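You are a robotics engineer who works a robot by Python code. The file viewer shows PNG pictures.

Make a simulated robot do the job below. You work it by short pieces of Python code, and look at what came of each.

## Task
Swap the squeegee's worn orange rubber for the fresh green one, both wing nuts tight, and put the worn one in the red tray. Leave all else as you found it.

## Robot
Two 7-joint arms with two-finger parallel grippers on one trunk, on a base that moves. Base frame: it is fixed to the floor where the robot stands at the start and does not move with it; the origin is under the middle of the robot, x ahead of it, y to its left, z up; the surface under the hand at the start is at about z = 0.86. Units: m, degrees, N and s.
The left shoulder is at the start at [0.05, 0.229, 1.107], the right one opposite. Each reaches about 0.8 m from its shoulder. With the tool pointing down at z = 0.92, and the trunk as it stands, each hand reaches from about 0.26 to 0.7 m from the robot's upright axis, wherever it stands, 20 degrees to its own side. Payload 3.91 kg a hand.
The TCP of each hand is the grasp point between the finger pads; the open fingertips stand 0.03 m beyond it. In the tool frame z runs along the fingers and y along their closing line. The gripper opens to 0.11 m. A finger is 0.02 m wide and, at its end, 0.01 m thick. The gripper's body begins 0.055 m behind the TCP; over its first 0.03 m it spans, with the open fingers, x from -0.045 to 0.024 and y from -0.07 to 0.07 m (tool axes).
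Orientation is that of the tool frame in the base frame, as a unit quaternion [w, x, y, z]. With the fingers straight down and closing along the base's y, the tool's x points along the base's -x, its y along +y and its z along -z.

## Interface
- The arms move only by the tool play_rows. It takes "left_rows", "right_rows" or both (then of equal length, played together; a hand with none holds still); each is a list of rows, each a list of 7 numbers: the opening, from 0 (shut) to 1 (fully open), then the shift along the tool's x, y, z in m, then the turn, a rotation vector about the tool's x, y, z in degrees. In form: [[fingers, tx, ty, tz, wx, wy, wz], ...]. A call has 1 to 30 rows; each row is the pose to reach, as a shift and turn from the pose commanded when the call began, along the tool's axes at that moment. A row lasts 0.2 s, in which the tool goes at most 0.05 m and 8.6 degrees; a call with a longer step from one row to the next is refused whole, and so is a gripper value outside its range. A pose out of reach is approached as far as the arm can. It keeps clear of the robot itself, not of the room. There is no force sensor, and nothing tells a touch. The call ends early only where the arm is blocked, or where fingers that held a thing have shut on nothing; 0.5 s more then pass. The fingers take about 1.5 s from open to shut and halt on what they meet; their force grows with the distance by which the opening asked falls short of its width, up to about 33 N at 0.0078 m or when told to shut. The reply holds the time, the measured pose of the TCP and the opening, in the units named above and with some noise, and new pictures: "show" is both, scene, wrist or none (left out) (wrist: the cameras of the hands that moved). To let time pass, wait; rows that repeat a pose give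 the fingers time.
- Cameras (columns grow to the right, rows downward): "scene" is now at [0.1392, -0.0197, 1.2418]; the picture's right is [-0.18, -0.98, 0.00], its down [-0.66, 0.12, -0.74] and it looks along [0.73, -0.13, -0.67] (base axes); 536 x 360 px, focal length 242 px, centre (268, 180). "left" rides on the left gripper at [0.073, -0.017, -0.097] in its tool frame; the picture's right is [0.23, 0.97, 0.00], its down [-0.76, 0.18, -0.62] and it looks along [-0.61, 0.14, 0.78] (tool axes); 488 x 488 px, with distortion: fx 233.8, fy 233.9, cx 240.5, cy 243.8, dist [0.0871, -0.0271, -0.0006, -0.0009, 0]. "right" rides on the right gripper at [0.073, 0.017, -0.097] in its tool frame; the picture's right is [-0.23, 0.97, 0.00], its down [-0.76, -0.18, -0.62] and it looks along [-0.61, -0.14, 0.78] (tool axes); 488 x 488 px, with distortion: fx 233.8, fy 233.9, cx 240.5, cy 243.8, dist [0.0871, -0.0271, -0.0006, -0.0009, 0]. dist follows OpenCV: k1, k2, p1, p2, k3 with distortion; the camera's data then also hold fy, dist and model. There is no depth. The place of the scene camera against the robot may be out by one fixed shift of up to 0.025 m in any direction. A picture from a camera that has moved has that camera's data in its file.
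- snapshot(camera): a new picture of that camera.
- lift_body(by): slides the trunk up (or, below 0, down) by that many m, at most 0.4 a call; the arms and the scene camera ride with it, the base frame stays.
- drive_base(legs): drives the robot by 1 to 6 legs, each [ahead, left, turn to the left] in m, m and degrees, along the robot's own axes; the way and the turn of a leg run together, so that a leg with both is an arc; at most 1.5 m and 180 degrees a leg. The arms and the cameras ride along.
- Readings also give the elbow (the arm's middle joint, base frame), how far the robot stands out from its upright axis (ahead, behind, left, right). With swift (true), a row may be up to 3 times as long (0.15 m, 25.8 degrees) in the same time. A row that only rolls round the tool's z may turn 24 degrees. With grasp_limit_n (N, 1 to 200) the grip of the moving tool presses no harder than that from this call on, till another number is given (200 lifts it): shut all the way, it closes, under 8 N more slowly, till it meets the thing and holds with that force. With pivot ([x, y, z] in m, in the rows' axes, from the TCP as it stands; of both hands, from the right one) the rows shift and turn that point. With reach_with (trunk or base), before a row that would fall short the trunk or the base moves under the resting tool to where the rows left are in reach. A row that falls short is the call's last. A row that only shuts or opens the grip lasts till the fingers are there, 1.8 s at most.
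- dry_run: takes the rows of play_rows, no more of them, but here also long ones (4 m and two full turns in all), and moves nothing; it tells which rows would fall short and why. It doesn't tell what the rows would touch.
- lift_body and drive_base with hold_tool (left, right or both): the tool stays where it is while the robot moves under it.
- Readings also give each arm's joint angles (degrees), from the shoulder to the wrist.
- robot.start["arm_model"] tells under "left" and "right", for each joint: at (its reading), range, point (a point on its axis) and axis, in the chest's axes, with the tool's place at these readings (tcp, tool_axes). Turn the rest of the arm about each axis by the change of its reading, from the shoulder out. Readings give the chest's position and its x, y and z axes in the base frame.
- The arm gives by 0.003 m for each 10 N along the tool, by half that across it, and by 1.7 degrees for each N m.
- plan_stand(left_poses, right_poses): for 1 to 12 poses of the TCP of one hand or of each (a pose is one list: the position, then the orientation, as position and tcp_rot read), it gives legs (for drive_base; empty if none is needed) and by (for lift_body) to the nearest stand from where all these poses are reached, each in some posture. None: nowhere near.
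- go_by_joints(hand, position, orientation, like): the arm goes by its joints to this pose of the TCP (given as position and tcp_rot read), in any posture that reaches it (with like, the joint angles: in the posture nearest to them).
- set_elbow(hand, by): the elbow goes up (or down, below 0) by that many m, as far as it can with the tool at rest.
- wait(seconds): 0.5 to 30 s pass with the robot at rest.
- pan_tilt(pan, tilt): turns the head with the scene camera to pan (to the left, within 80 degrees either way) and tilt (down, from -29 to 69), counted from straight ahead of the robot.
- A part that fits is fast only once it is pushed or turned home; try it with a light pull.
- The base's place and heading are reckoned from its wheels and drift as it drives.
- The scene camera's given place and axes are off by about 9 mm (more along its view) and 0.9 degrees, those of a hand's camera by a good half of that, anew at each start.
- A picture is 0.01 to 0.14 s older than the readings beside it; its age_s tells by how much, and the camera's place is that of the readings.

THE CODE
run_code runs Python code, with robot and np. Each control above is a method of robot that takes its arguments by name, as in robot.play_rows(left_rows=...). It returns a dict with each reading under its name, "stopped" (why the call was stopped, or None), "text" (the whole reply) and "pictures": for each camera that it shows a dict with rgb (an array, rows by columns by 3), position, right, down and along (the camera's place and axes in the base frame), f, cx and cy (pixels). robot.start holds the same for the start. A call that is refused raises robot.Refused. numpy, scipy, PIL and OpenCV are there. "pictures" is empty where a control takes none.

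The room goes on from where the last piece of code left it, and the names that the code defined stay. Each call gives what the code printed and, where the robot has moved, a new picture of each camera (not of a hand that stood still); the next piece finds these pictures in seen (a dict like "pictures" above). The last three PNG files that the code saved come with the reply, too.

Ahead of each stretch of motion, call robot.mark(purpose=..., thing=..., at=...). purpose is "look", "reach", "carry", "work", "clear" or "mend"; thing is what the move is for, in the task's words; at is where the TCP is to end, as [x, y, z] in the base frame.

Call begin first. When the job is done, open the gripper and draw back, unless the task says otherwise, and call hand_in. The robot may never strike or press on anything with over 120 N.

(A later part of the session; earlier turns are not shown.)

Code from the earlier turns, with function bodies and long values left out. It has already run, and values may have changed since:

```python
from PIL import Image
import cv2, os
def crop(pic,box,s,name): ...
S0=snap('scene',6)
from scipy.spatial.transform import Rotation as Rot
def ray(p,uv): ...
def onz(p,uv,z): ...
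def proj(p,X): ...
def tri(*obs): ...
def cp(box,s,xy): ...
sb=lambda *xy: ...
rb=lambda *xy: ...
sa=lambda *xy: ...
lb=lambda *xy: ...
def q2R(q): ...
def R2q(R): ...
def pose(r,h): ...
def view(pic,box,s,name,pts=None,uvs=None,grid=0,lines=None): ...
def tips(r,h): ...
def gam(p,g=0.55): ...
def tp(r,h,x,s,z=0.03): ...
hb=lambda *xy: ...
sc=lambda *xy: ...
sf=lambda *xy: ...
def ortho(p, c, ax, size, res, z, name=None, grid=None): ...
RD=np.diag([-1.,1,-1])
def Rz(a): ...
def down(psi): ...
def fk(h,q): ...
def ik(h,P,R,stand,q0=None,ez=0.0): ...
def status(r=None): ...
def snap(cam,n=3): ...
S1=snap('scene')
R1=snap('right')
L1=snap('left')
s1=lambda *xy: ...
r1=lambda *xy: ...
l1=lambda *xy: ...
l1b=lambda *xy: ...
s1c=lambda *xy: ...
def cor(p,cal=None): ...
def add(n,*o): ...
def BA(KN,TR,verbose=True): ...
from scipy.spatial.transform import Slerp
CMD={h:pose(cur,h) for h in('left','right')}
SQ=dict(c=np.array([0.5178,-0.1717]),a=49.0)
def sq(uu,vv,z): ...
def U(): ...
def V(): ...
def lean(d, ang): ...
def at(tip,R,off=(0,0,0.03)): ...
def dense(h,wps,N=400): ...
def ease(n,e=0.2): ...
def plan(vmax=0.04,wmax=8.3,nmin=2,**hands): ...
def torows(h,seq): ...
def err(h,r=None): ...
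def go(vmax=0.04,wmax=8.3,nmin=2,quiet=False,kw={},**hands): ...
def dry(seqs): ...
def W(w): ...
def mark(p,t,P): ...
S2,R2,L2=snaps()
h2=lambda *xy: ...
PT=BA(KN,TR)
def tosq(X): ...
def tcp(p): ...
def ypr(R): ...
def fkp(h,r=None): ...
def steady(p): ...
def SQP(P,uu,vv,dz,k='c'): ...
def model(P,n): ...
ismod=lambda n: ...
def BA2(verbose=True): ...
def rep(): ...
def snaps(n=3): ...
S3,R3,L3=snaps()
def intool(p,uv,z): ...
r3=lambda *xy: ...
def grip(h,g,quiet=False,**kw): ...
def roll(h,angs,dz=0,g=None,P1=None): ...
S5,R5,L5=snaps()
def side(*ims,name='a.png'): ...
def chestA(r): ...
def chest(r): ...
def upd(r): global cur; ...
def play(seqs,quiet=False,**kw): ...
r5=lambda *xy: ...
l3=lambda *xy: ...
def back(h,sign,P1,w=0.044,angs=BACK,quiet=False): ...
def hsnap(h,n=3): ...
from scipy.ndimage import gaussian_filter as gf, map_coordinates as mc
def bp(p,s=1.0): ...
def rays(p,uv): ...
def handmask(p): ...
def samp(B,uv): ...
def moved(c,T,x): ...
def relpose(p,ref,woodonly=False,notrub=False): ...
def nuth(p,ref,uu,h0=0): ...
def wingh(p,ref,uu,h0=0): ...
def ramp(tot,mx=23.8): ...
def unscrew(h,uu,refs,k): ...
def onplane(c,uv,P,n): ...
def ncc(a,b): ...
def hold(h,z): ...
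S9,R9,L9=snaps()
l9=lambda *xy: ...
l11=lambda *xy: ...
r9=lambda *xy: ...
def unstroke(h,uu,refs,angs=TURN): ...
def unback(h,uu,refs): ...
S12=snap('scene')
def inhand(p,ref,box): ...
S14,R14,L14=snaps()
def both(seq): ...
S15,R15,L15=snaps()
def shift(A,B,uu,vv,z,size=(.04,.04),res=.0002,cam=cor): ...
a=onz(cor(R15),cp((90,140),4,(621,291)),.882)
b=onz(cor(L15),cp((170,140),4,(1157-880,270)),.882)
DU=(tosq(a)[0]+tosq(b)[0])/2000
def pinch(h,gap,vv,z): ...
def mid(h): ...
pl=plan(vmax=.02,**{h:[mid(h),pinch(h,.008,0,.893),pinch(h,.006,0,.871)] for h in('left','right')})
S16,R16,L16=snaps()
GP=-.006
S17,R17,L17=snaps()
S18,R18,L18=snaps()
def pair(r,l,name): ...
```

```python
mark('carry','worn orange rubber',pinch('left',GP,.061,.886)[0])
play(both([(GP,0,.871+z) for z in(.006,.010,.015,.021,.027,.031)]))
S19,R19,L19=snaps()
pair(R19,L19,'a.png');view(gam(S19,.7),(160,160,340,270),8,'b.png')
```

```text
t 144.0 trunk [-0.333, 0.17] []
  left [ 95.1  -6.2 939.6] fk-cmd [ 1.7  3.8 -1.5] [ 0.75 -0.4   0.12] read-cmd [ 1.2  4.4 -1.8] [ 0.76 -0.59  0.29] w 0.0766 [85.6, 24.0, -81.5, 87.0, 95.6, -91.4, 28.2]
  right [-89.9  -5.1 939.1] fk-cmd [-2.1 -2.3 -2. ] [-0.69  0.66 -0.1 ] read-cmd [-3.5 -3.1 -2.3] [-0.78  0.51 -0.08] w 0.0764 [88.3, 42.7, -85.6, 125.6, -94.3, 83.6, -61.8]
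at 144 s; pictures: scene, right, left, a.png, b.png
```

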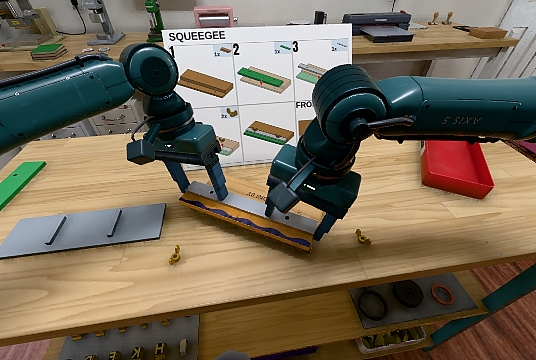

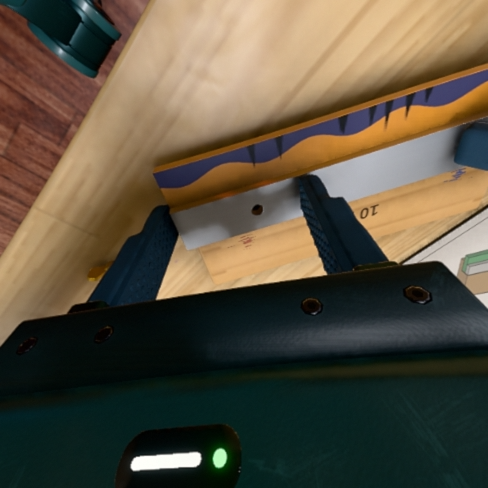

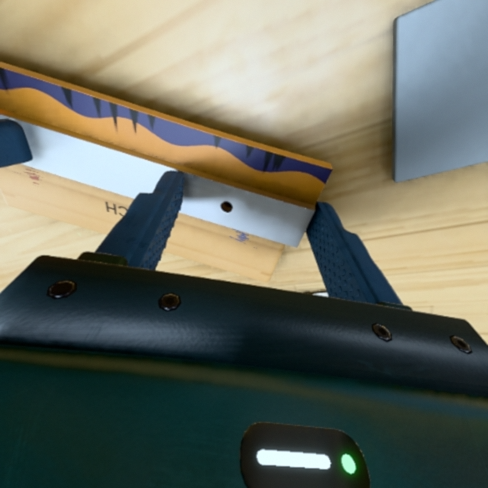

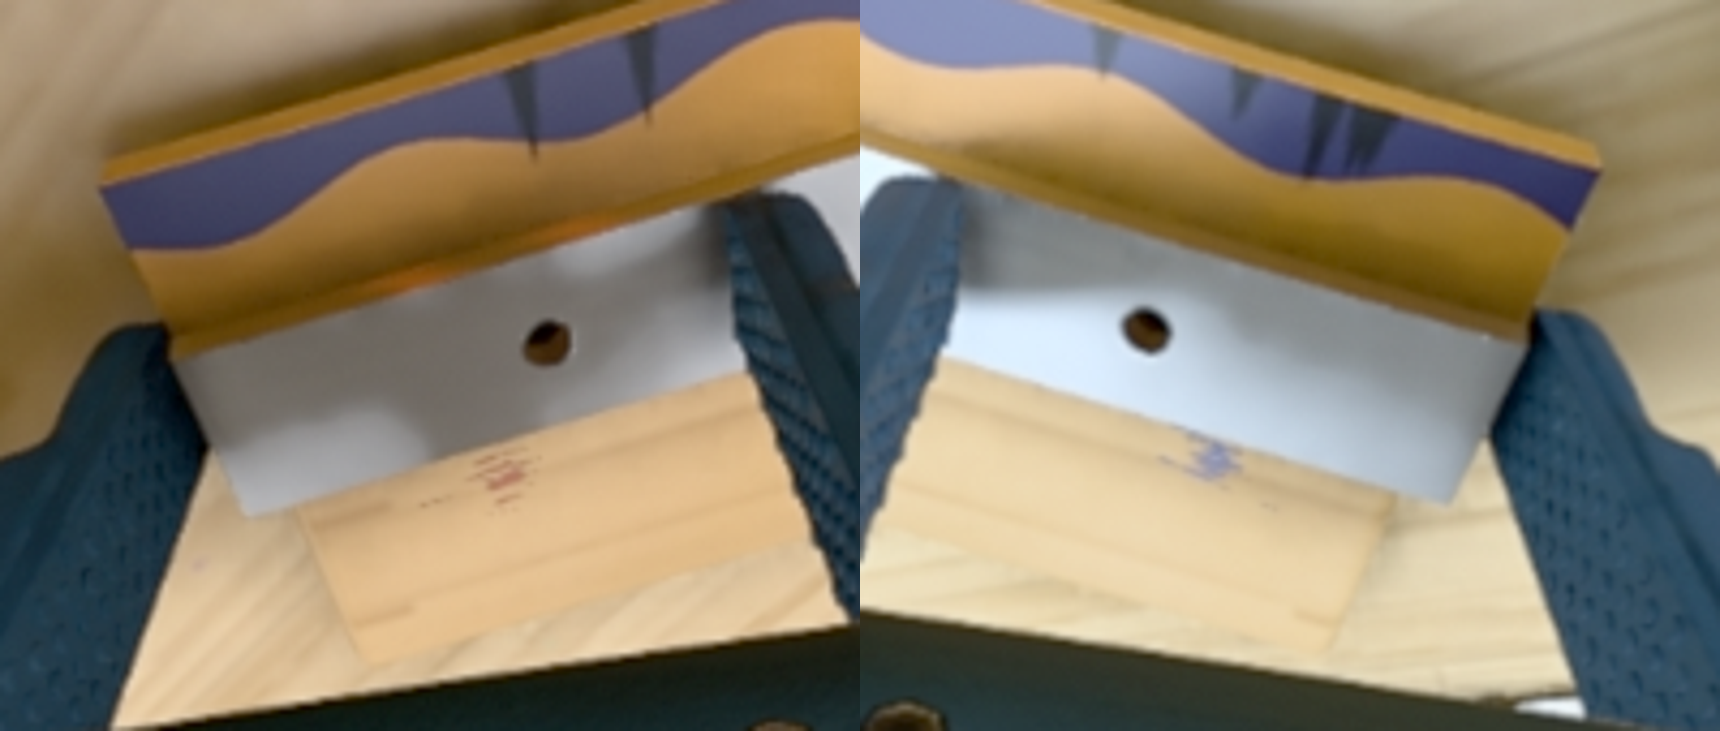

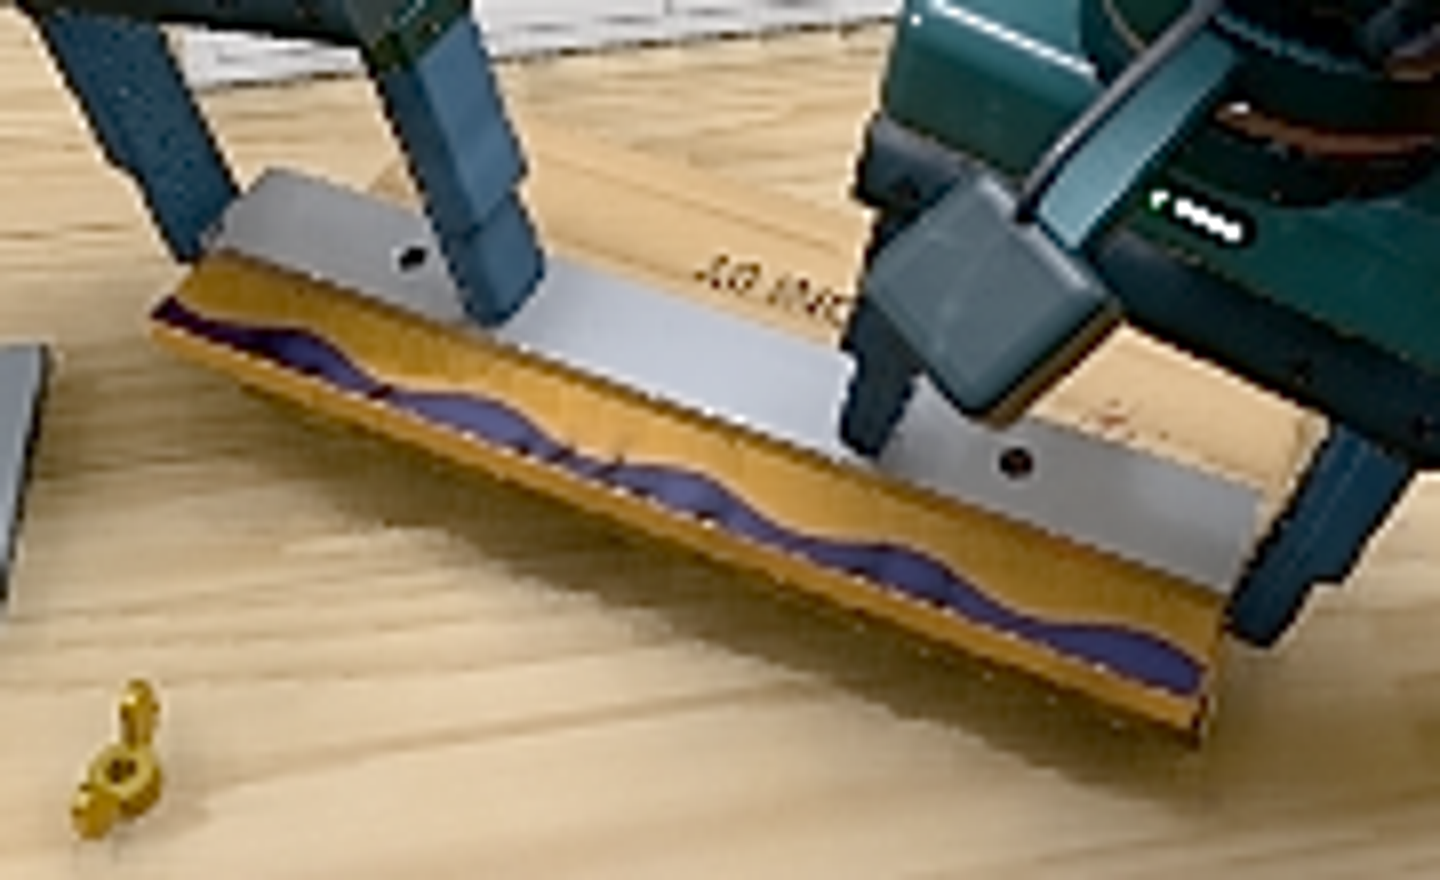

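```python
play(both([(GP,v_,z) for v_,z in((.003,.903),(.010,.9035),(.021,.9035),(.034,.9035),(.046,.903),(.055,.901),(.060,.897),(.061,.892),(.061,.888),(.061,.8858))]))
S20,R20,L20=snaps()
mark('clear','worn orange rubber',pinch('left',.006,.061,.889)[0])
play(both([(-.002,.061,.8858),(.002,.061,.886),(.006,.061,.888)]),True)
RL=down(SQ['a']-180);RR=down(SQ['a'])
mark('reach','clamp bar',sq(DU,.061,.924))
go(vmax=.025,left=[pinch('left',.008,.061,.908),(sq(DU+.003,.061,.945),RL,W(.042))],right=[pinch('right',.012,.061,.908),(sq(-.165,.05,.955),down(SQ['a']-20),W(.064))])
S21,R21,L21=snaps()
pair(R20,L20,'a.png');view(gam(S21,.7),(160,150,340,270),8,'b.png')
ortho(cor(L21),sq(0,.035,0)[:2],SQ['a']-180,(.30,.14),.0002,.897,'c.png',.025)
```

```text
t 146.2 trunk [-0.333, 0.17] []
  left [ 96.   55.1 925.9] fk-cmd [2.5 4.2 1. ] [ 0.71 -0.37  0.21] read-cmd [1.8 2.6 0.7] [ 0.69 -0.44  0.28] w 0.0767 [85.9, 12.9, -83.2, 67.6, 94.7, -90.3, 19.8]
  right [-90.3  56.9 925.3] fk-cmd [-1.6 -3.2  0.4] [-0.61  0.57 -0.19] read-cmd [-2.2 -3.8  0. ] [-0.5   0.55 -0.31] w 0.0763 [87.3, 46.7, -87.2, 116.7, -94.2, 80.8, -74.6]
t 150.8 trunk [-0.333, 0.17] []
  left [  5.7  61.7 945.2] fk-cmd [ 0.8 -0.1  0.2] [ 0.04 -0.1  -0.16] read-cmd [ 0.1 -0.2 -0.1] [ 0.05 -0.1  -0.38] w 0.0415 [90.0, 1.2, -85.8, 71.9, 88.6, -94.0, -54.6]
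  right [-165.3   49.9  954.5] fk-cmd [-0.3 -0.2 -0.5] [-0.16 -0.11 -0.25] read-cmd [-0.4 -0.4  0.3] [-0.11 -0.03 -0.3 ] w 0.0628 [91.8, 53.7, -85.7, 123.5, -86.1, 94.3, -144.7]
at 151 s; pictures: scene, right, left, a.png, b.png, c.png
```

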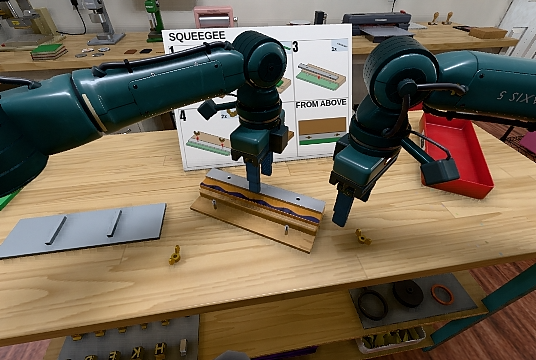

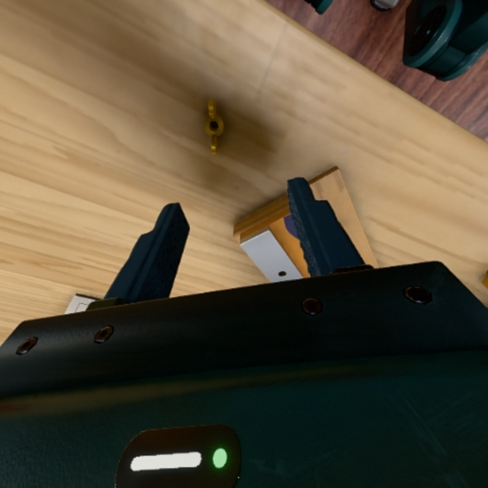

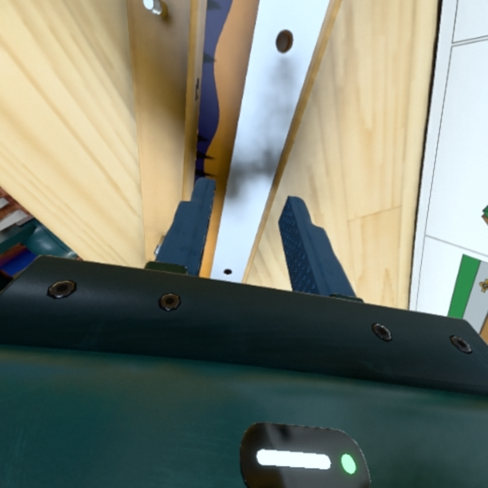

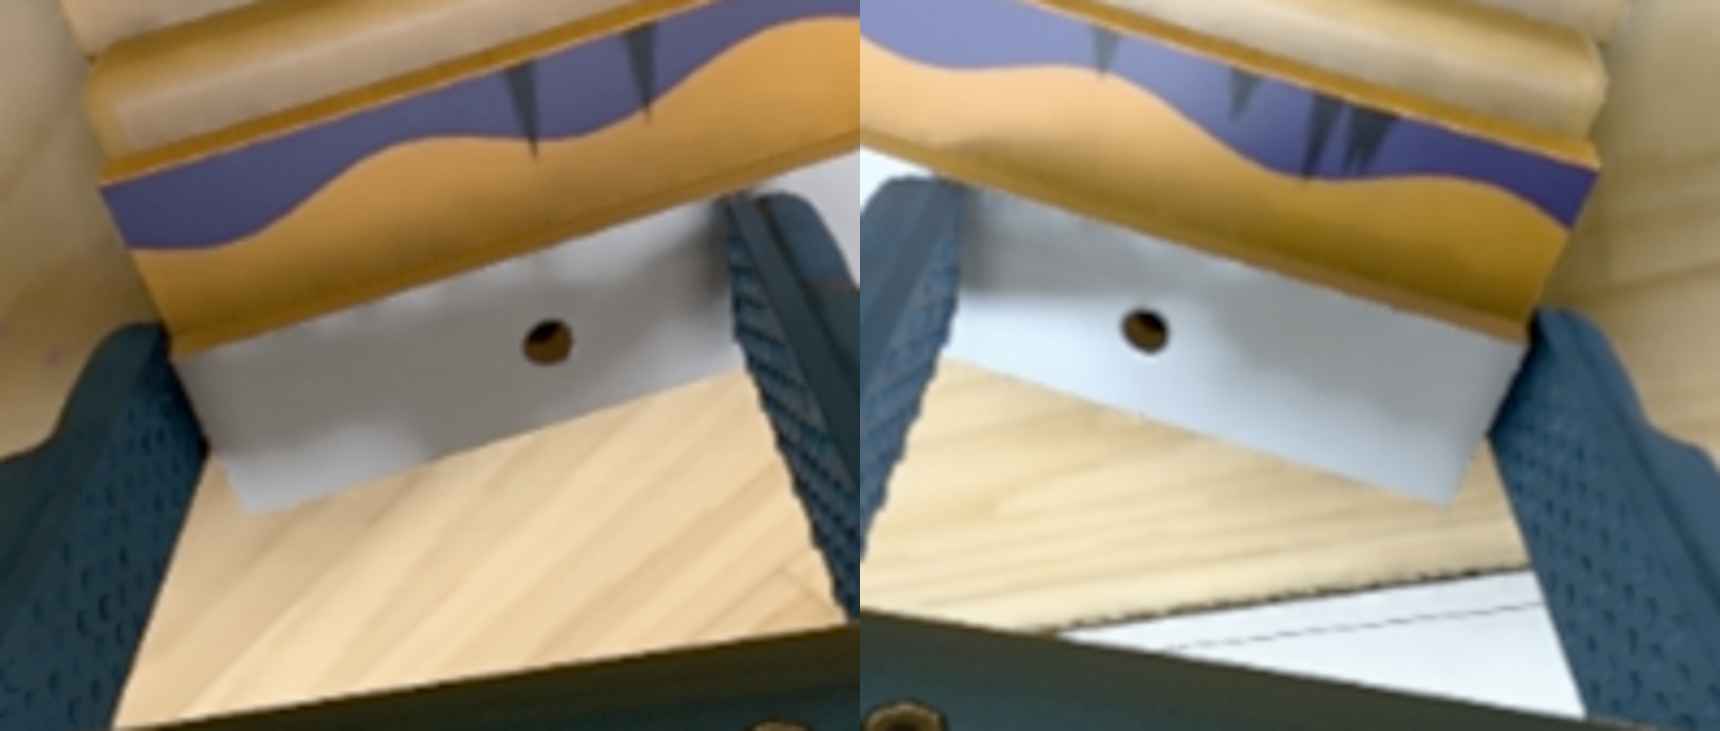

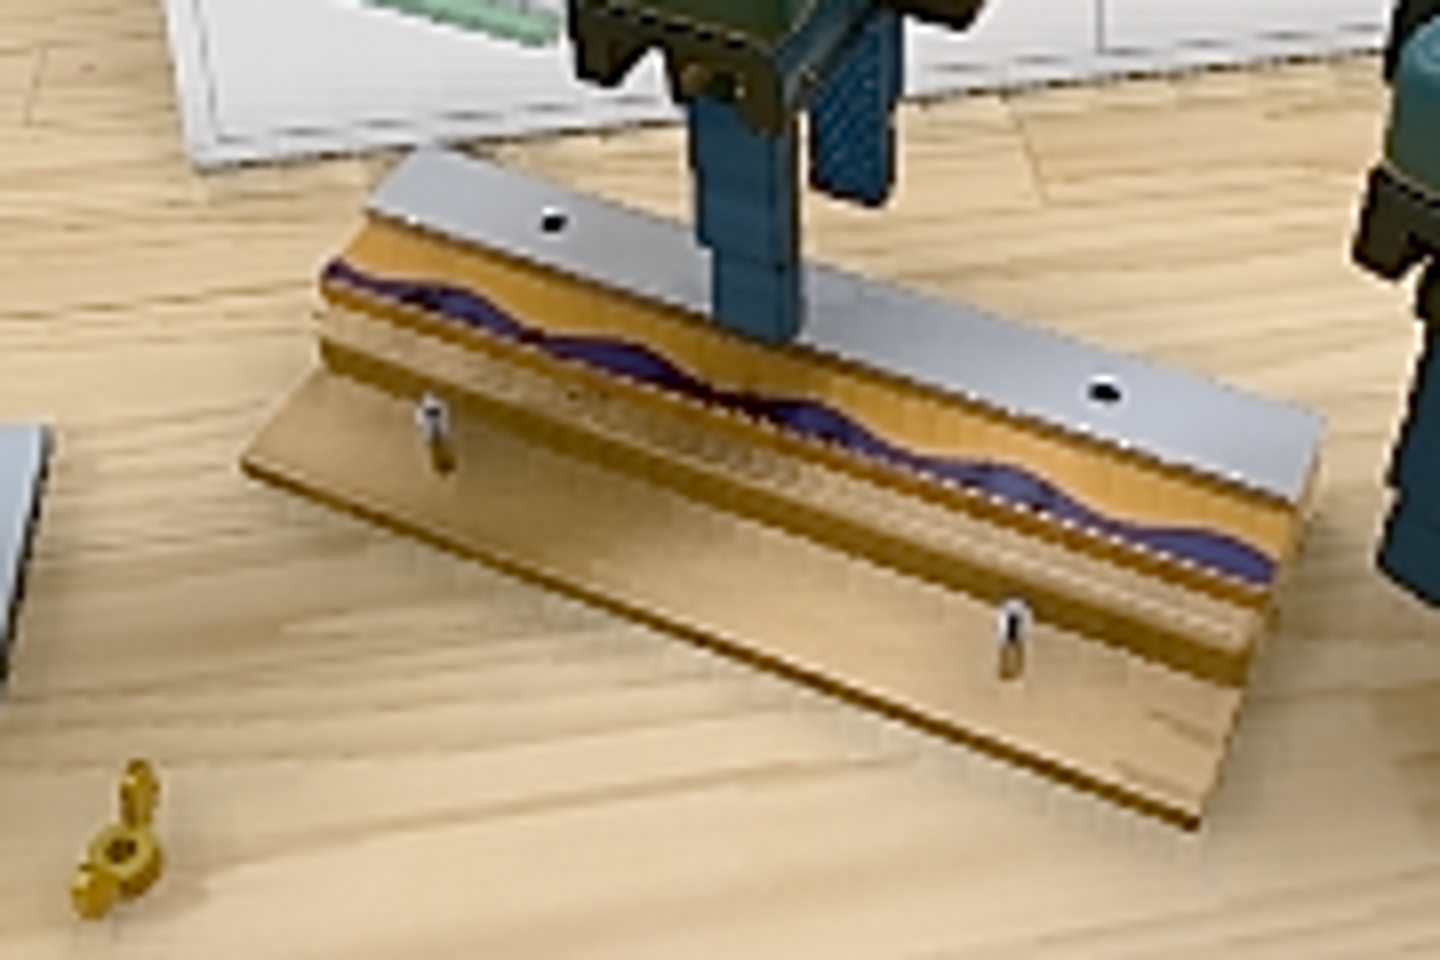

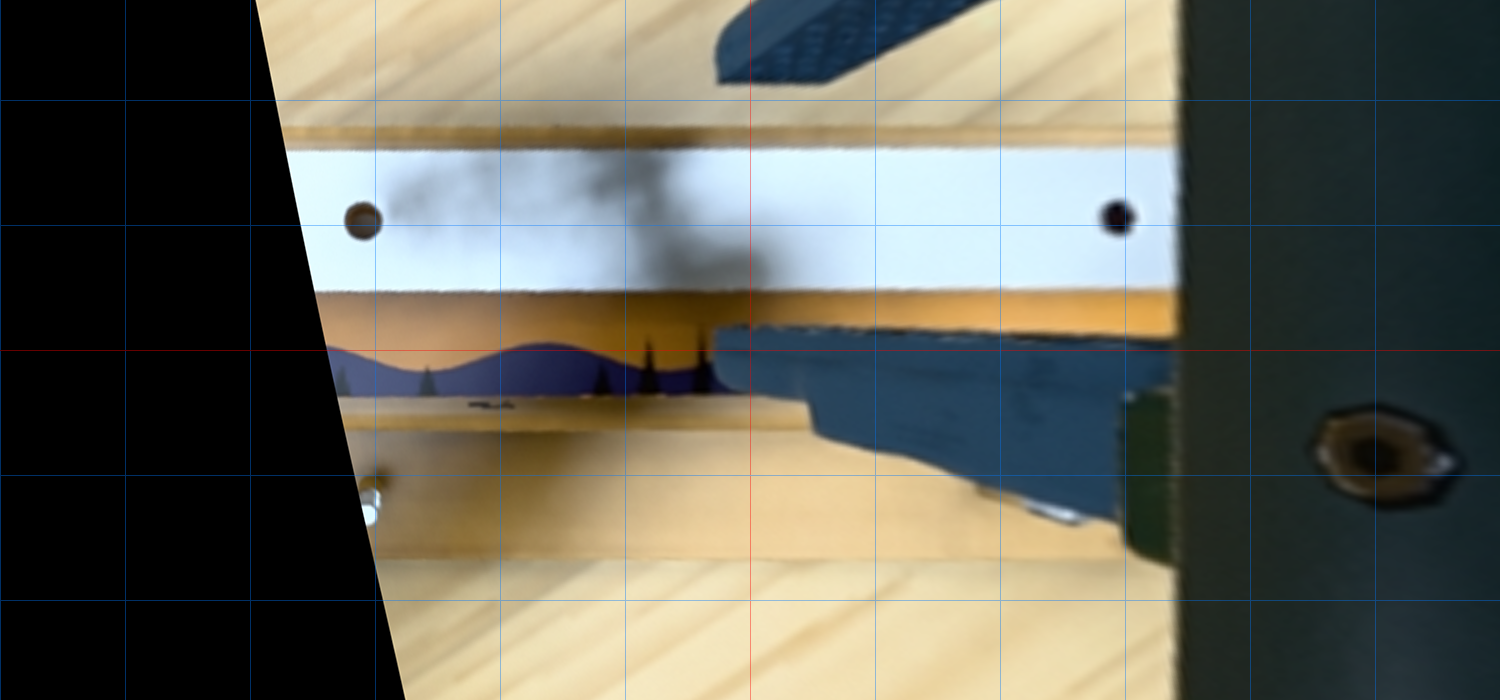

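```python
P=sq(.0017,.0608,.9243)
play({'left':[(P+[0,0,z],RL,W(.04)) for z in(.015,.007,.002,0)]+[(P,RL,0)]})
L22=hsnap('left')
REST=(np.array([.594,.122,.9045]),down(-97.9))
mark('carry','clamp bar',REST[0])
play({'left':[(P+[0,0,z],RL,0) for z in(.003,.009,.017)]})
S23,R23,L23=snaps()
def toolortho(p,z,size=(.22,.09),res=.00015,grid=.025):
    T,R=p['tcp'];c=dict(cor(p));M=RD@R.T
    c['position']=M@(c['position']-T)
    for k in('right','down','along'): c[k]=M@c[k]
    return ortho(c,(0,0),0,size,res,-z,None,grid)
def stack(*ims,name='a.png'): Image.fromarray(np.concatenate([np.array(i) for i in ims],0)).save(name)
stack(toolortho(L22,.0265),toolortho(L23,.0265))
```

```text
t 152.6 trunk [-0.333, 0.17] []
  left [  2.2  60.1 923.9] fk-cmd [-0.2  0.9 -0.4] [ 0.13 -0.05 -0.2 ] read-cmd [-1.2 -0.  -0.3] [ 0.05 -0.1  -0.23] w 0.0273 [87.9, 1.1, -86.9, 72.5, 87.0, -92.4, -54.0]
  right [-165.2   49.8  954.6] fk-cmd [-0.3 -0.1 -0.4] [-0.17 -0.11 -0.35] read-cmd [-0.3 -0.2  0.3] [-0.25  0.05 -0.41] w 0.0628 [91.8, 53.7, -85.7, 123.5, -86.1, 94.3, -144.6]
t 153.5 trunk [-0.333, 0.17] []
  left [  2.2  60.2 940.6] fk-cmd [-0.1  0.8 -0.7] [ 0.16 -0.11 -0.21] read-cmd [-1.3 -0.  -2. ] [ 0.05 -0.1  -0.23] w 0.0273 [89.3, 1.0, -85.7, 72.4, 87.9, -94.0, -54.0]
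  right [-165.3   49.9  954.6] fk-cmd [-0.3 -0.1 -0.4] [-0.16 -0.11 -0.35] read-cmd [-0.3 -0.3  0.3] [-0.25  0.05 -0.41] w 0.0628 [91.8, 53.7, -85.7, 123.5, -86.1, 94.3, -144.6]
at 154 s; pictures: scene, left, a.png
```

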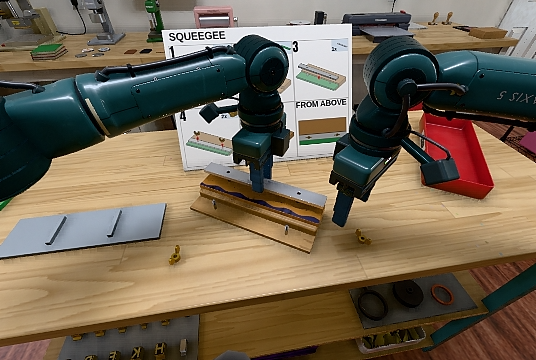

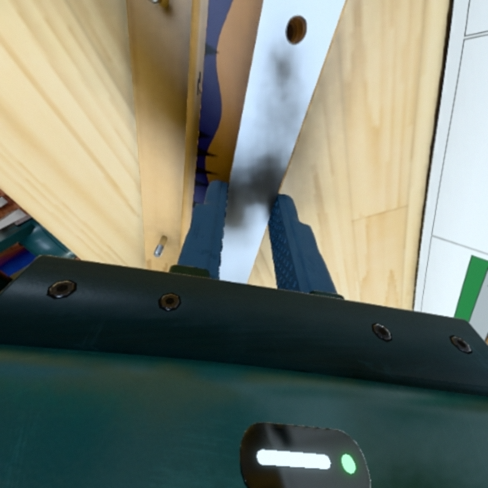

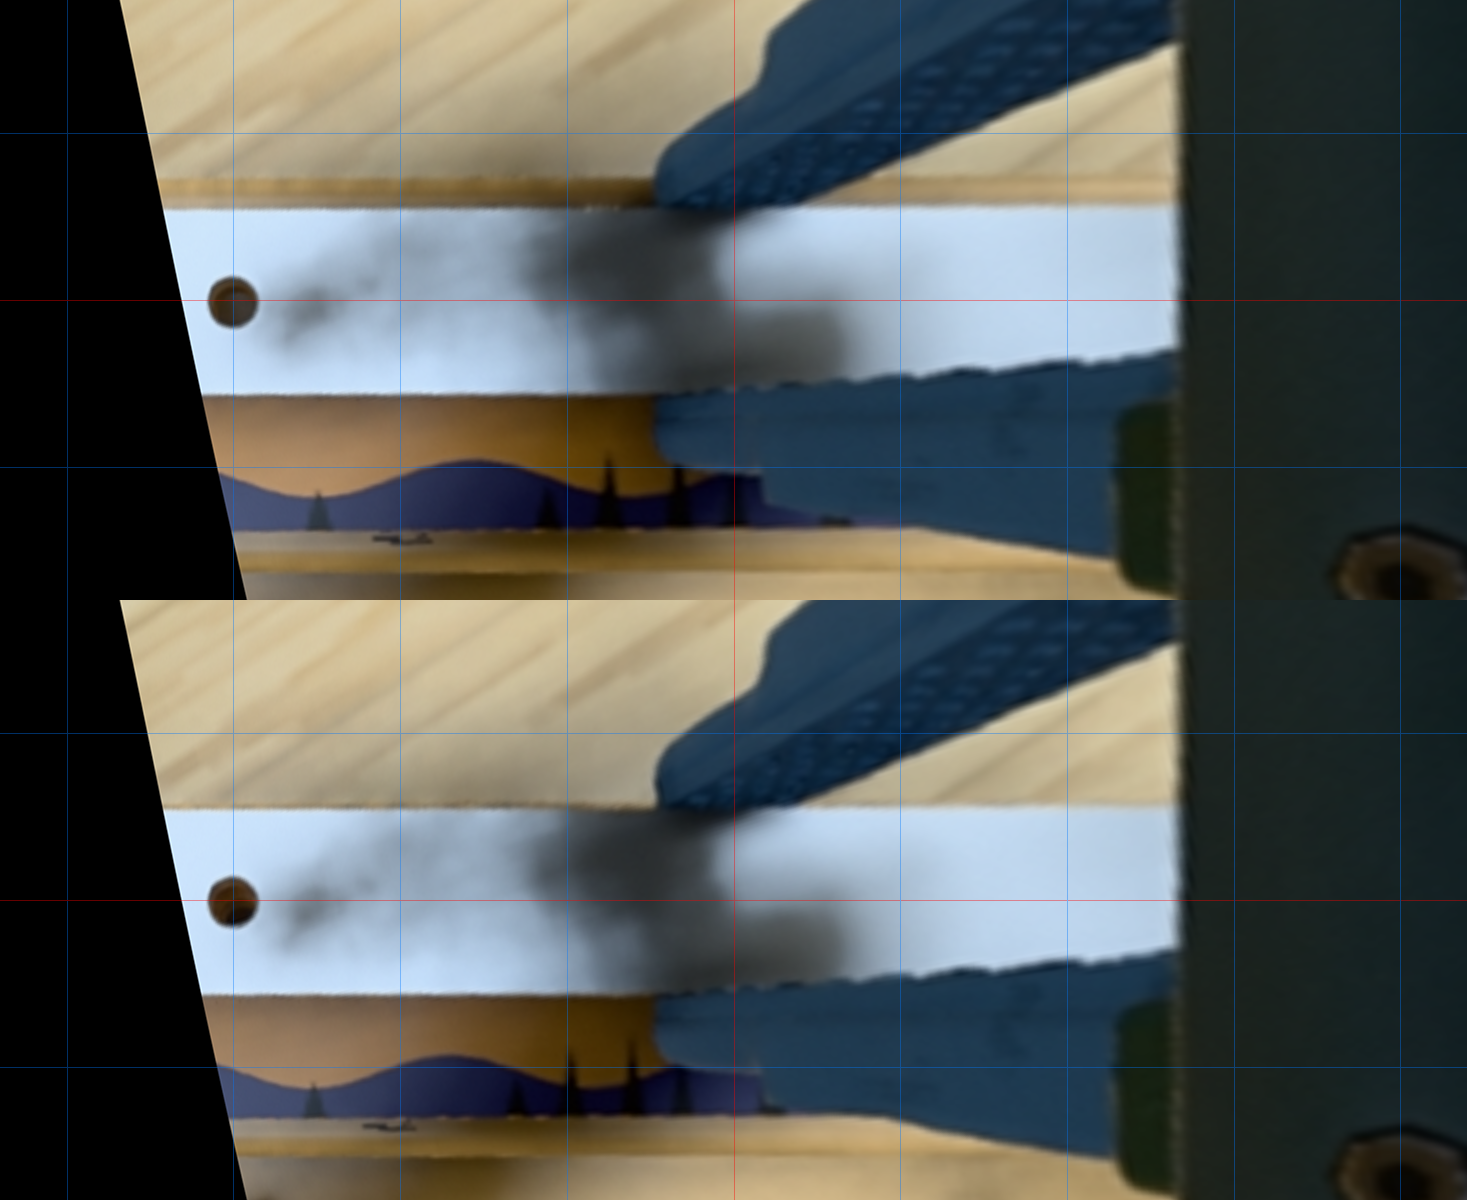

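```python
P,R=REST
PW=sq(.0017,.050,.9152)
go(vmax=.035,left=[(np.array([.567,-.17,.95]),down(-128),0),(P+[0,-.02,.04],down(-100),0),(P+[0,0,.010],R,0)],
   right=[(sq(-.14,.05,.956),down(SQ['a']-15),W(.064)),(PW+[0,0,.025]-U()*.012,RR,W(.064)),(PW+[0,0,.006],RR,W(.064))])
S24,R24,L24=snaps()
view(gam(S24,.7),(0,170,200,280),7,'a.png')
ortho(cor(L24),P[:2],-97.9,(.30,.14),.0002,.872,'c.png',.025)
```

```text
t 156.5 trunk [-0.333, 0.17] []
  left [ 272.2 -136.4  914.9] fk-cmd [0.6 0.7 0.4] [ 0.13  0.17 -0.23] read-cmd [ 0.4 -1.2  0.6] [ 0.17  0.15 -0.13] w 0.0273 [86.1, 54.7, -86.4, 100.1, 87.9, -91.0, -46.8]
  right [  2.2  50.6 921.7] fk-cmd [ 0.8 -0.   0.5] [-0.23 -0.16 -0.36] read-cmd [ 0.3 -1.5 -0.5] [-0.21 -0.09 -0.38] w 0.0628 [88.5, 22.7, -88.4, 92.3, -91.6, 91.2, -165.0]
at 157 s; pictures: scene, right, left, a.png, c.png
```

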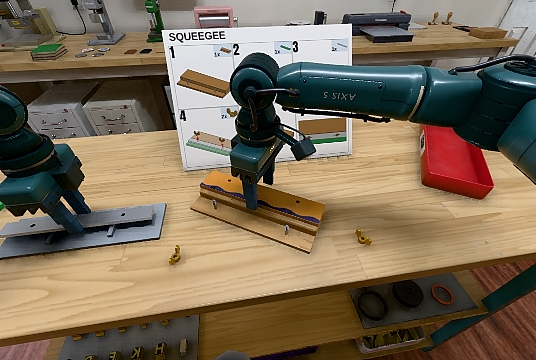

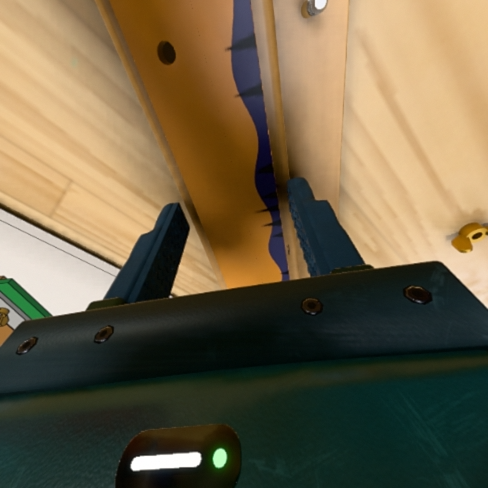

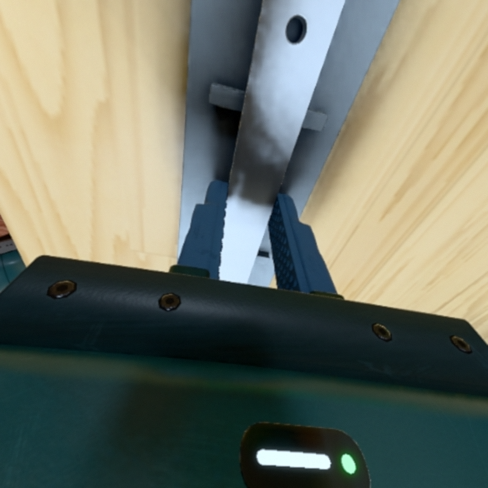

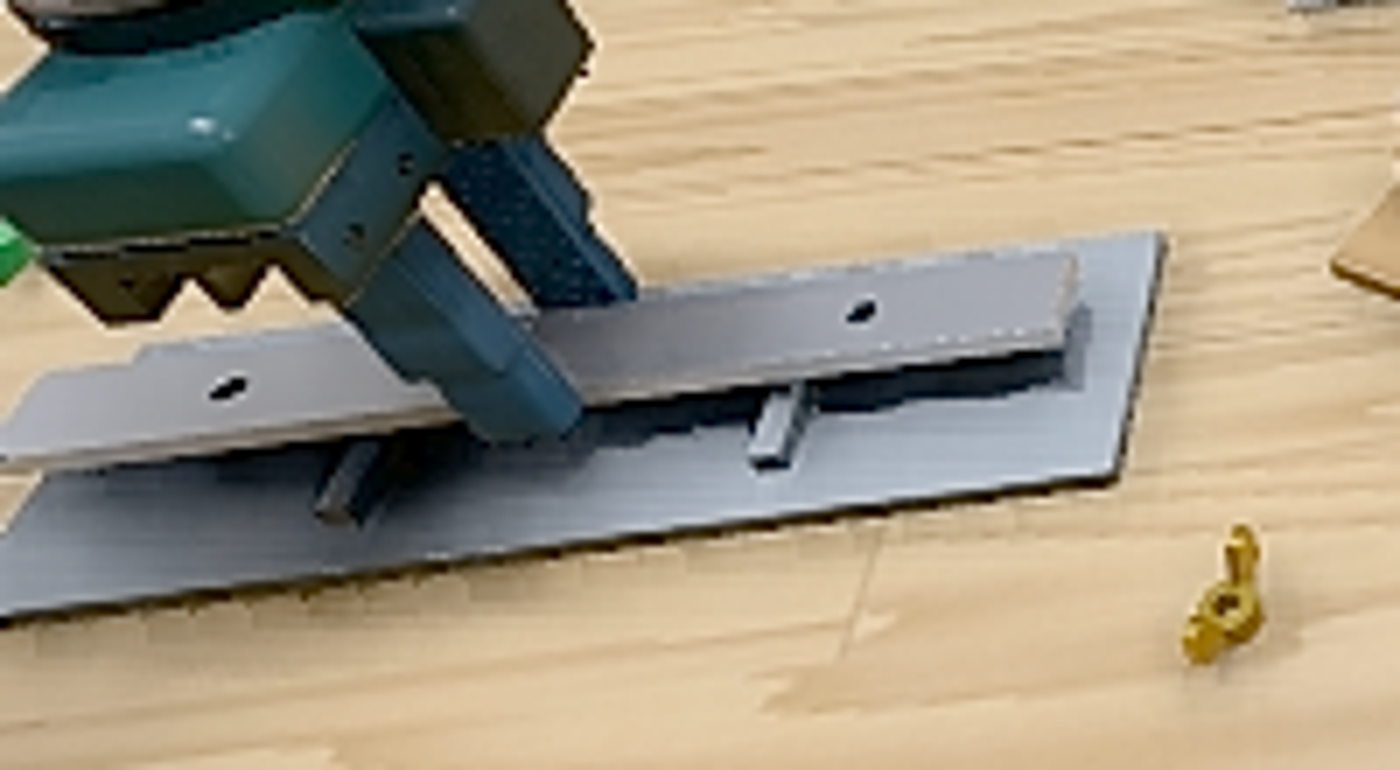

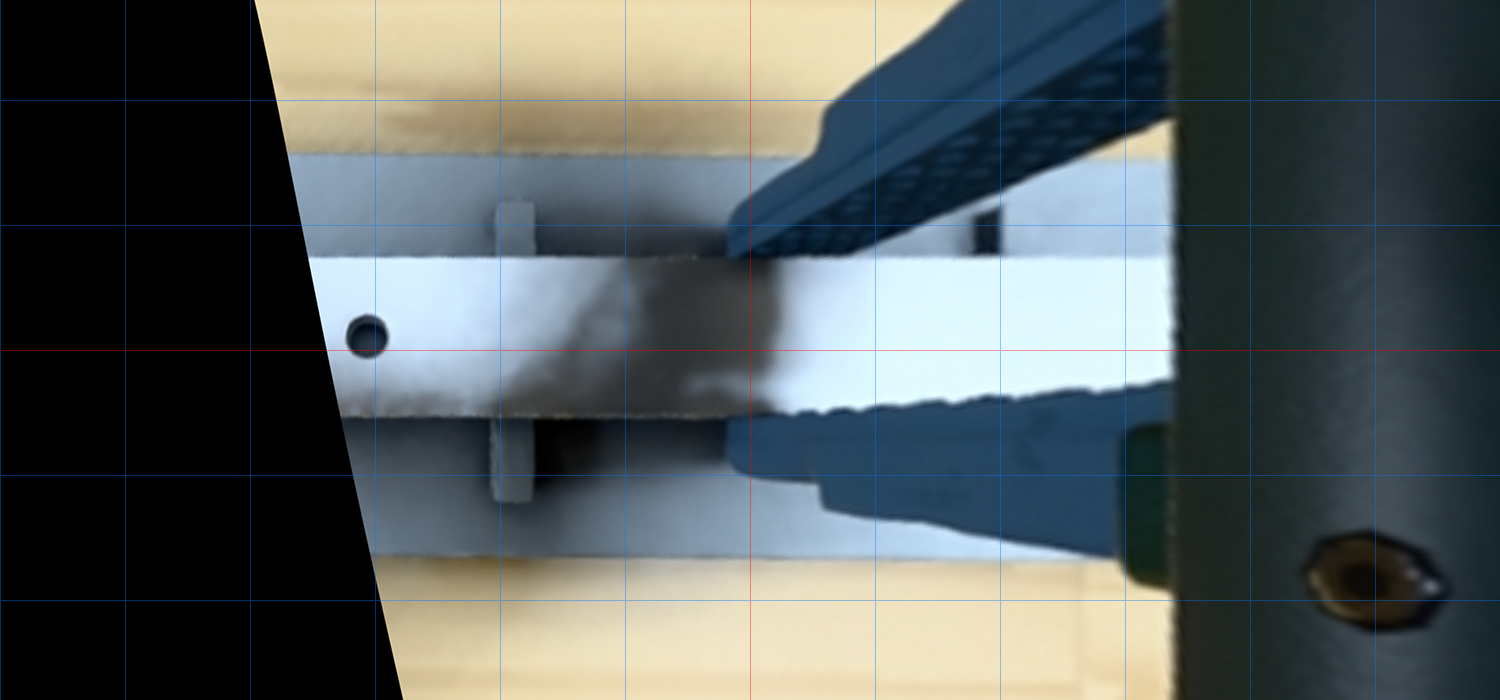

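```python
P,R=REST
play({'left':[(P+[0,0,z],R,0) for z in(.006,.002,-.0003)],'right':[(PW+[0,0,z],RR,W(.062)) for z in(.003,.001,0)]})
t1=lambda *xy:cp((410,110),9,xy)
view(gam(S1,.8),(410,110,505,205),9,'a.png');view(gam(S2,.8),(410,100,505,205),9,'b.png')
for p,uv,z in((S0,sa(219,341),.869),(S0,sa(422,136),.869),(L1,l1b(1196,581),.869),(L1,l1b(1236,434),.869),(L1,l1b(1369,481),.869),(S1,s1c(304,68),.869)): print(onz(cor(p),uv,z))
```

```text
t 157.5 trunk [-0.333, 0.17] []
  left [ 272.  -137.4  906.8] fk-cmd [-0.3  1.2  2.6] [ 0.11  0.03 -0.14] read-cmd [-1.2 -0.5  3.4] [ 0.09  0.08 -0.21] w 0.0273 [85.1, 54.9, -86.6, 100.3, 87.1, -90.0, -46.7]
  right [  1.9  50.7 915.8] fk-cmd [ 0.6 -0.3  0.6] [-0.19 -0.11 -0.36] read-cmd [ 1.  -1.3 -0.4] [-0.21 -0.09 -0.38] w 0.0628 [87.9, 22.7, -88.7, 92.2, -92.1, 90.7, -165.1]
[0.6539 0.3446 0.869 ]
[0.8    0.3089 0.869 ]
[0.6586 0.3432 0.869 ]
[0.6015 0.3197 0.869 ]
[0.6139 0.3668 0.869 ]
[0.8373 0.2591 0.869 ]
at 158 s; pictures: scene, right, left, a.png, b.png
```

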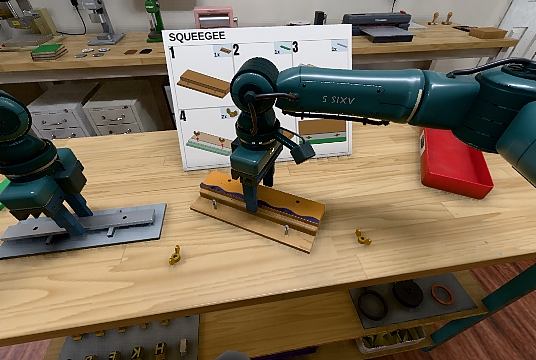

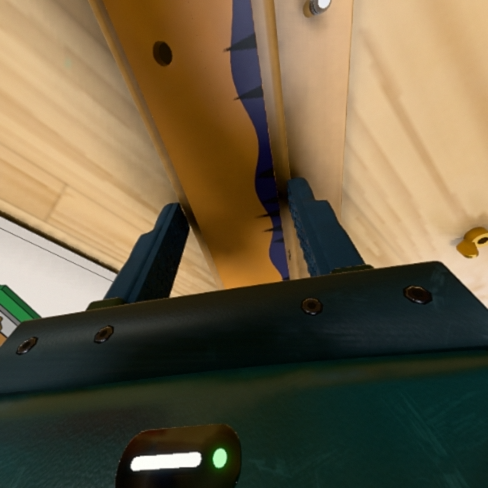

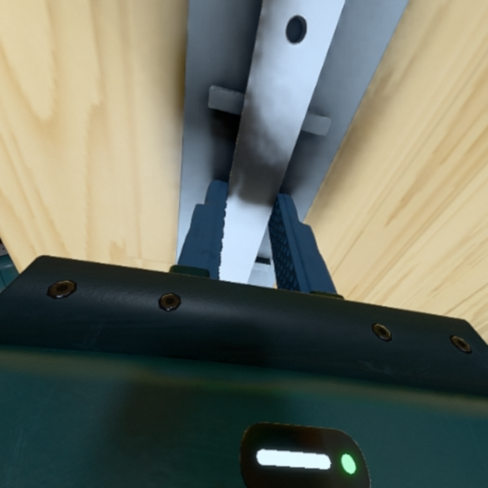

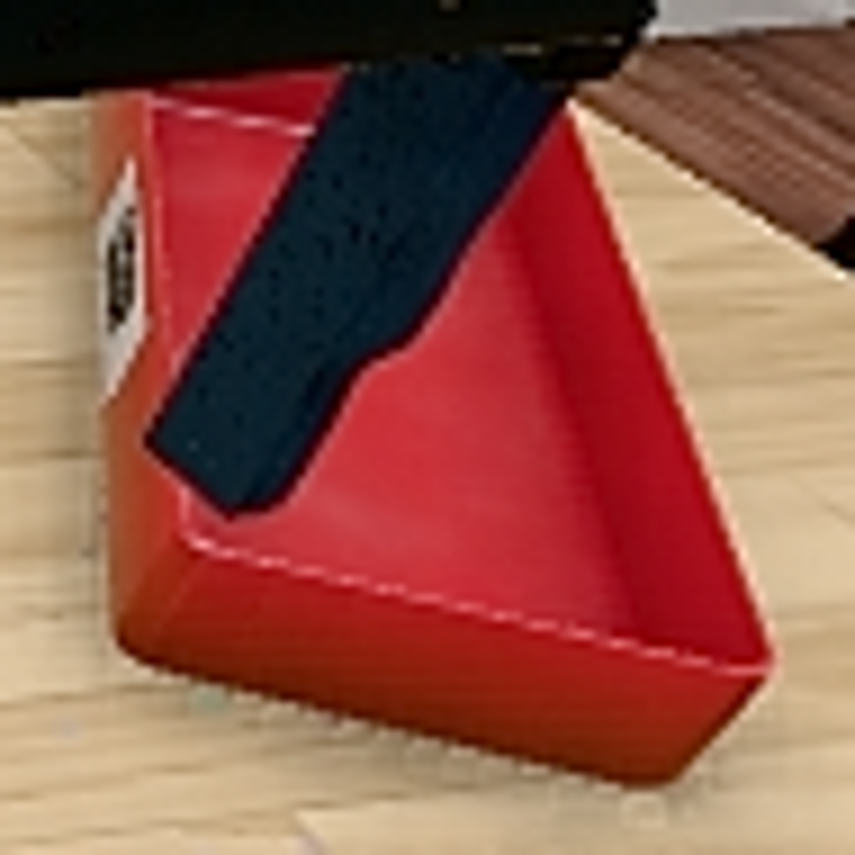

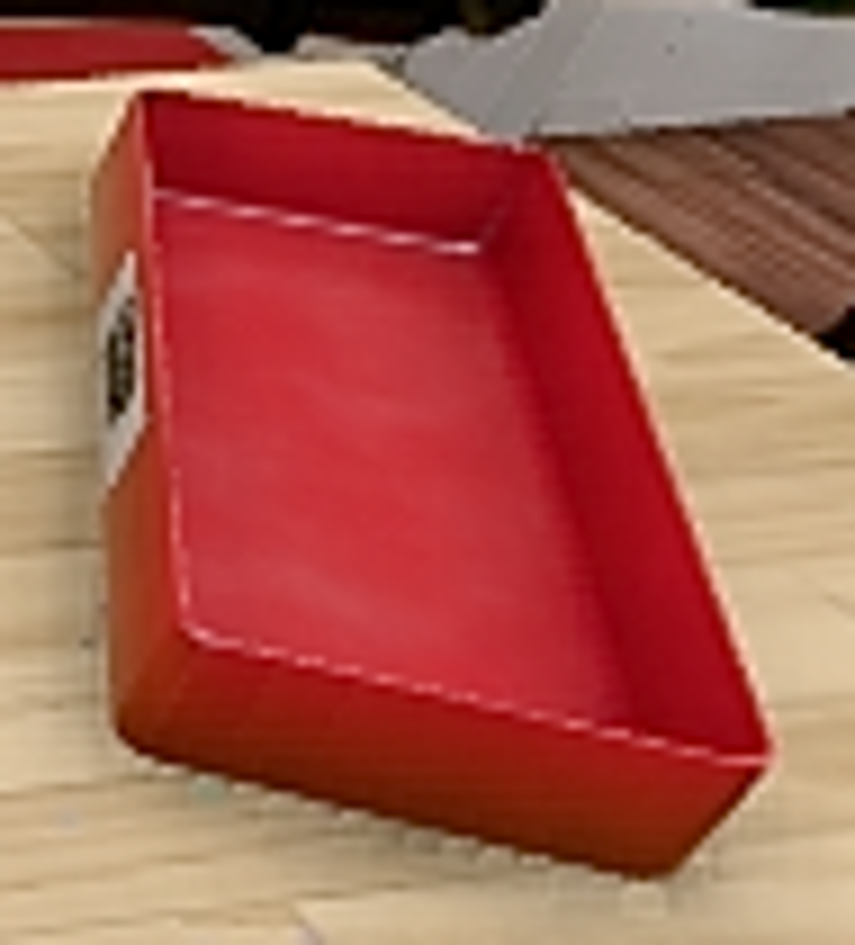

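```python
P,R=REST
mark('reach','worn orange rubber',PW)
play({'left':[(CMD['left'][0],R,W(.045))],'right':[(PW,RR,0)]})
t2=lambda *xy:cp((410,100),9,xy)
for xy in((112,748),(668,885),(88,190)): print(onz(cor(S2),t2(*xy),.86))
print('R1',onz(cor(R1),(37,210.5),.86),tri((cor(R1),(11,228)),(cor(S2),t2(772,762))))
for z in(.895,.90,.905):
    C=np.array([onz(cor(S2),t2(*xy),z) for xy in((187,635),(772,762),(552,152),(137,91))]);d=(C[2]+C[3]-C[0]-C[1])/2
    print(z,C[:,:2].ravel(),C.mean(0),np.linalg.norm(d),np.degrees(np.arctan2(d[1],d[0])),np.linalg.norm(C[0]-C[1]),np.linalg.norm(C[2]-C[3]))
```

```text
t 158.6 trunk [-0.333, 0.17] []
  left [ 272.4 -137.2  905.3] fk-cmd [0.1 1.4 1.1] [ 0.14 -0.06 -0.14] read-cmd [-0.3 -0.5  1.4] [ 0.09  0.08 -0.21] w 0.0451 [85.0, 54.9, -86.7, 100.3, 86.9, -89.8, -46.7]
  right [  1.4  50.6 915.7] fk-cmd [ 0.3 -0.6  0.5] [-0.16 -0.01 -0.06] read-cmd [ 0.9 -1.4 -0.7] [-0.15  0.06 -0.13] w 0.0494 [87.9, 22.8, -88.7, 92.3, -92.0, 90.7, -165.4]
[ 0.5085 -0.5669  0.86  ]
[ 0.4322 -0.6565  0.86  ]
[ 0.7406 -0.7698  0.86  ]
R1 [ 0.4339 -0.6497  0.86  ] (array([ 0.4342, -0.6592,  0.8968]), [array([-0.5,  0. ]), array([-0.3,  0. ])])
0.895 [ 0.5094 -0.571   0.4352 -0.6628  0.6694 -0.8696  0.7427 -0.7735] [ 0.5892 -0.7192  0.895 ] 0.3106677886421114 -41.19626198100453 0.1180433781184477 0.12092455621844289
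0.9 [ 0.5052 -0.5642  0.4322 -0.6547  0.6628 -0.8583  0.7351 -0.7636] [ 0.5838 -0.7102  0.9   ] 0.30600115830207963 -41.19626198100454 0.11627021453372226 0.11910811362756342
0.905 [ 0.5011 -0.5574  0.4292 -0.6465  0.6563 -0.8471  0.7275 -0.7538] [ 0.5785 -0.7012  0.905 ] 0.30133452796204785 -41.196261981004554 0.11449705094899668 0.11729167103668406
at 159 s; pictures: scene, right, left
```

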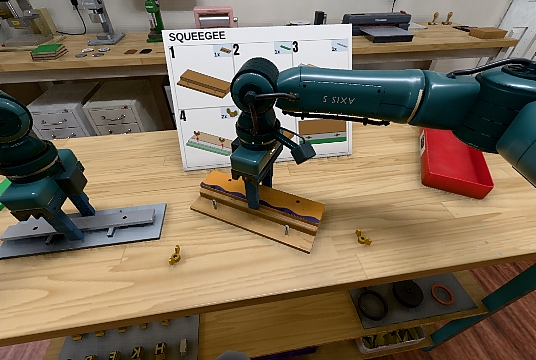

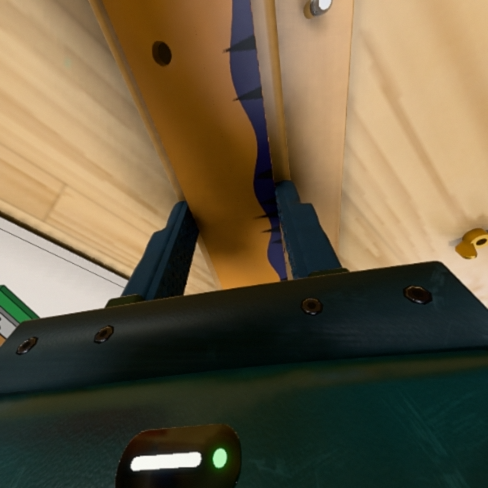

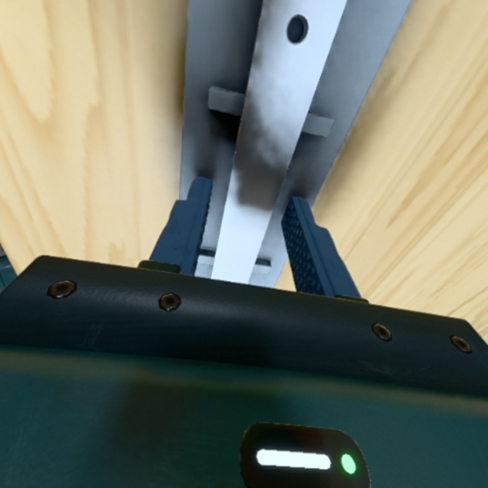

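```python
L25=hsnap('left')
P,R=REST
TRAY=np.array([.581,-.7095,.896]);GRN=np.array([.7264,.3153,.8935])
pl=plan(vmax=.04,right=[(PW+[0,0,.014],RR,0),(np.array([.548,-.225,.952]),down(42),0),(np.array([.495,-.42,.965]),down(5),0),(np.array([.52,-.62,.963]),down(-31),0),(TRAY+[0,0,.05],down(-41.2),0)],
        left=[(P+[0,0,.022],R,W(.045)),(np.array([.62,.16,.945]),down(-80),W(.06)),(GRN+[-.006,-.008,.04],down(-17),W(.068)),(GRN+[0,0,.025],down(-13.8),W(.068))])
print(len(pl['left']))
r=robot.dry_run(**{h+'_rows':torows(h,s) for h,s in pl.items()});print(r['text'])
if 'every row' in r['text']:
    mark('carry','worn orange rubber',TRAY)
    play(pl)
    S26,R26,L26=snaps()
    ortho(cor(R26),TRAY[:2],-41.2,(.40,.2),.0003,.897,'a.png',.025)
    ortho(cor(L26),GRN[:2],-13.8,(.30,.12),.0002,.870,'b.png',.025)
    view(gam(S26,.8),(400,60,536,215),7,'c.png')
```

```text
18
every row is in reach
t 162.6 trunk [-0.333, 0.17] []
  left [ 504.6 -164.   918.9] fk-cmd [0.1 0.7 0.4] [-0.11 -0.2  -0.01] read-cmd [-0.4  0.7  1.1] [-0.03 -0.23 -0.09] w 0.0672 [86.8, 45.1, -82.8, 40.8, 84.9, -91.3, -12.3]
  right [-364.5  402.   946.9] fk-cmd [ 0.8 -1.5  0.9] [-0.21  0.04 -0.1 ] read-cmd [-0.2 -2.9 -0.4] [-0.17  0.19 -0.13] w 0.0494 [91.6, 50.5, -86.8, 34.4, -93.3, 93.3, -160.9]
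at 163 s; pictures: scene, right, left, a.png, b.png, c.png
```

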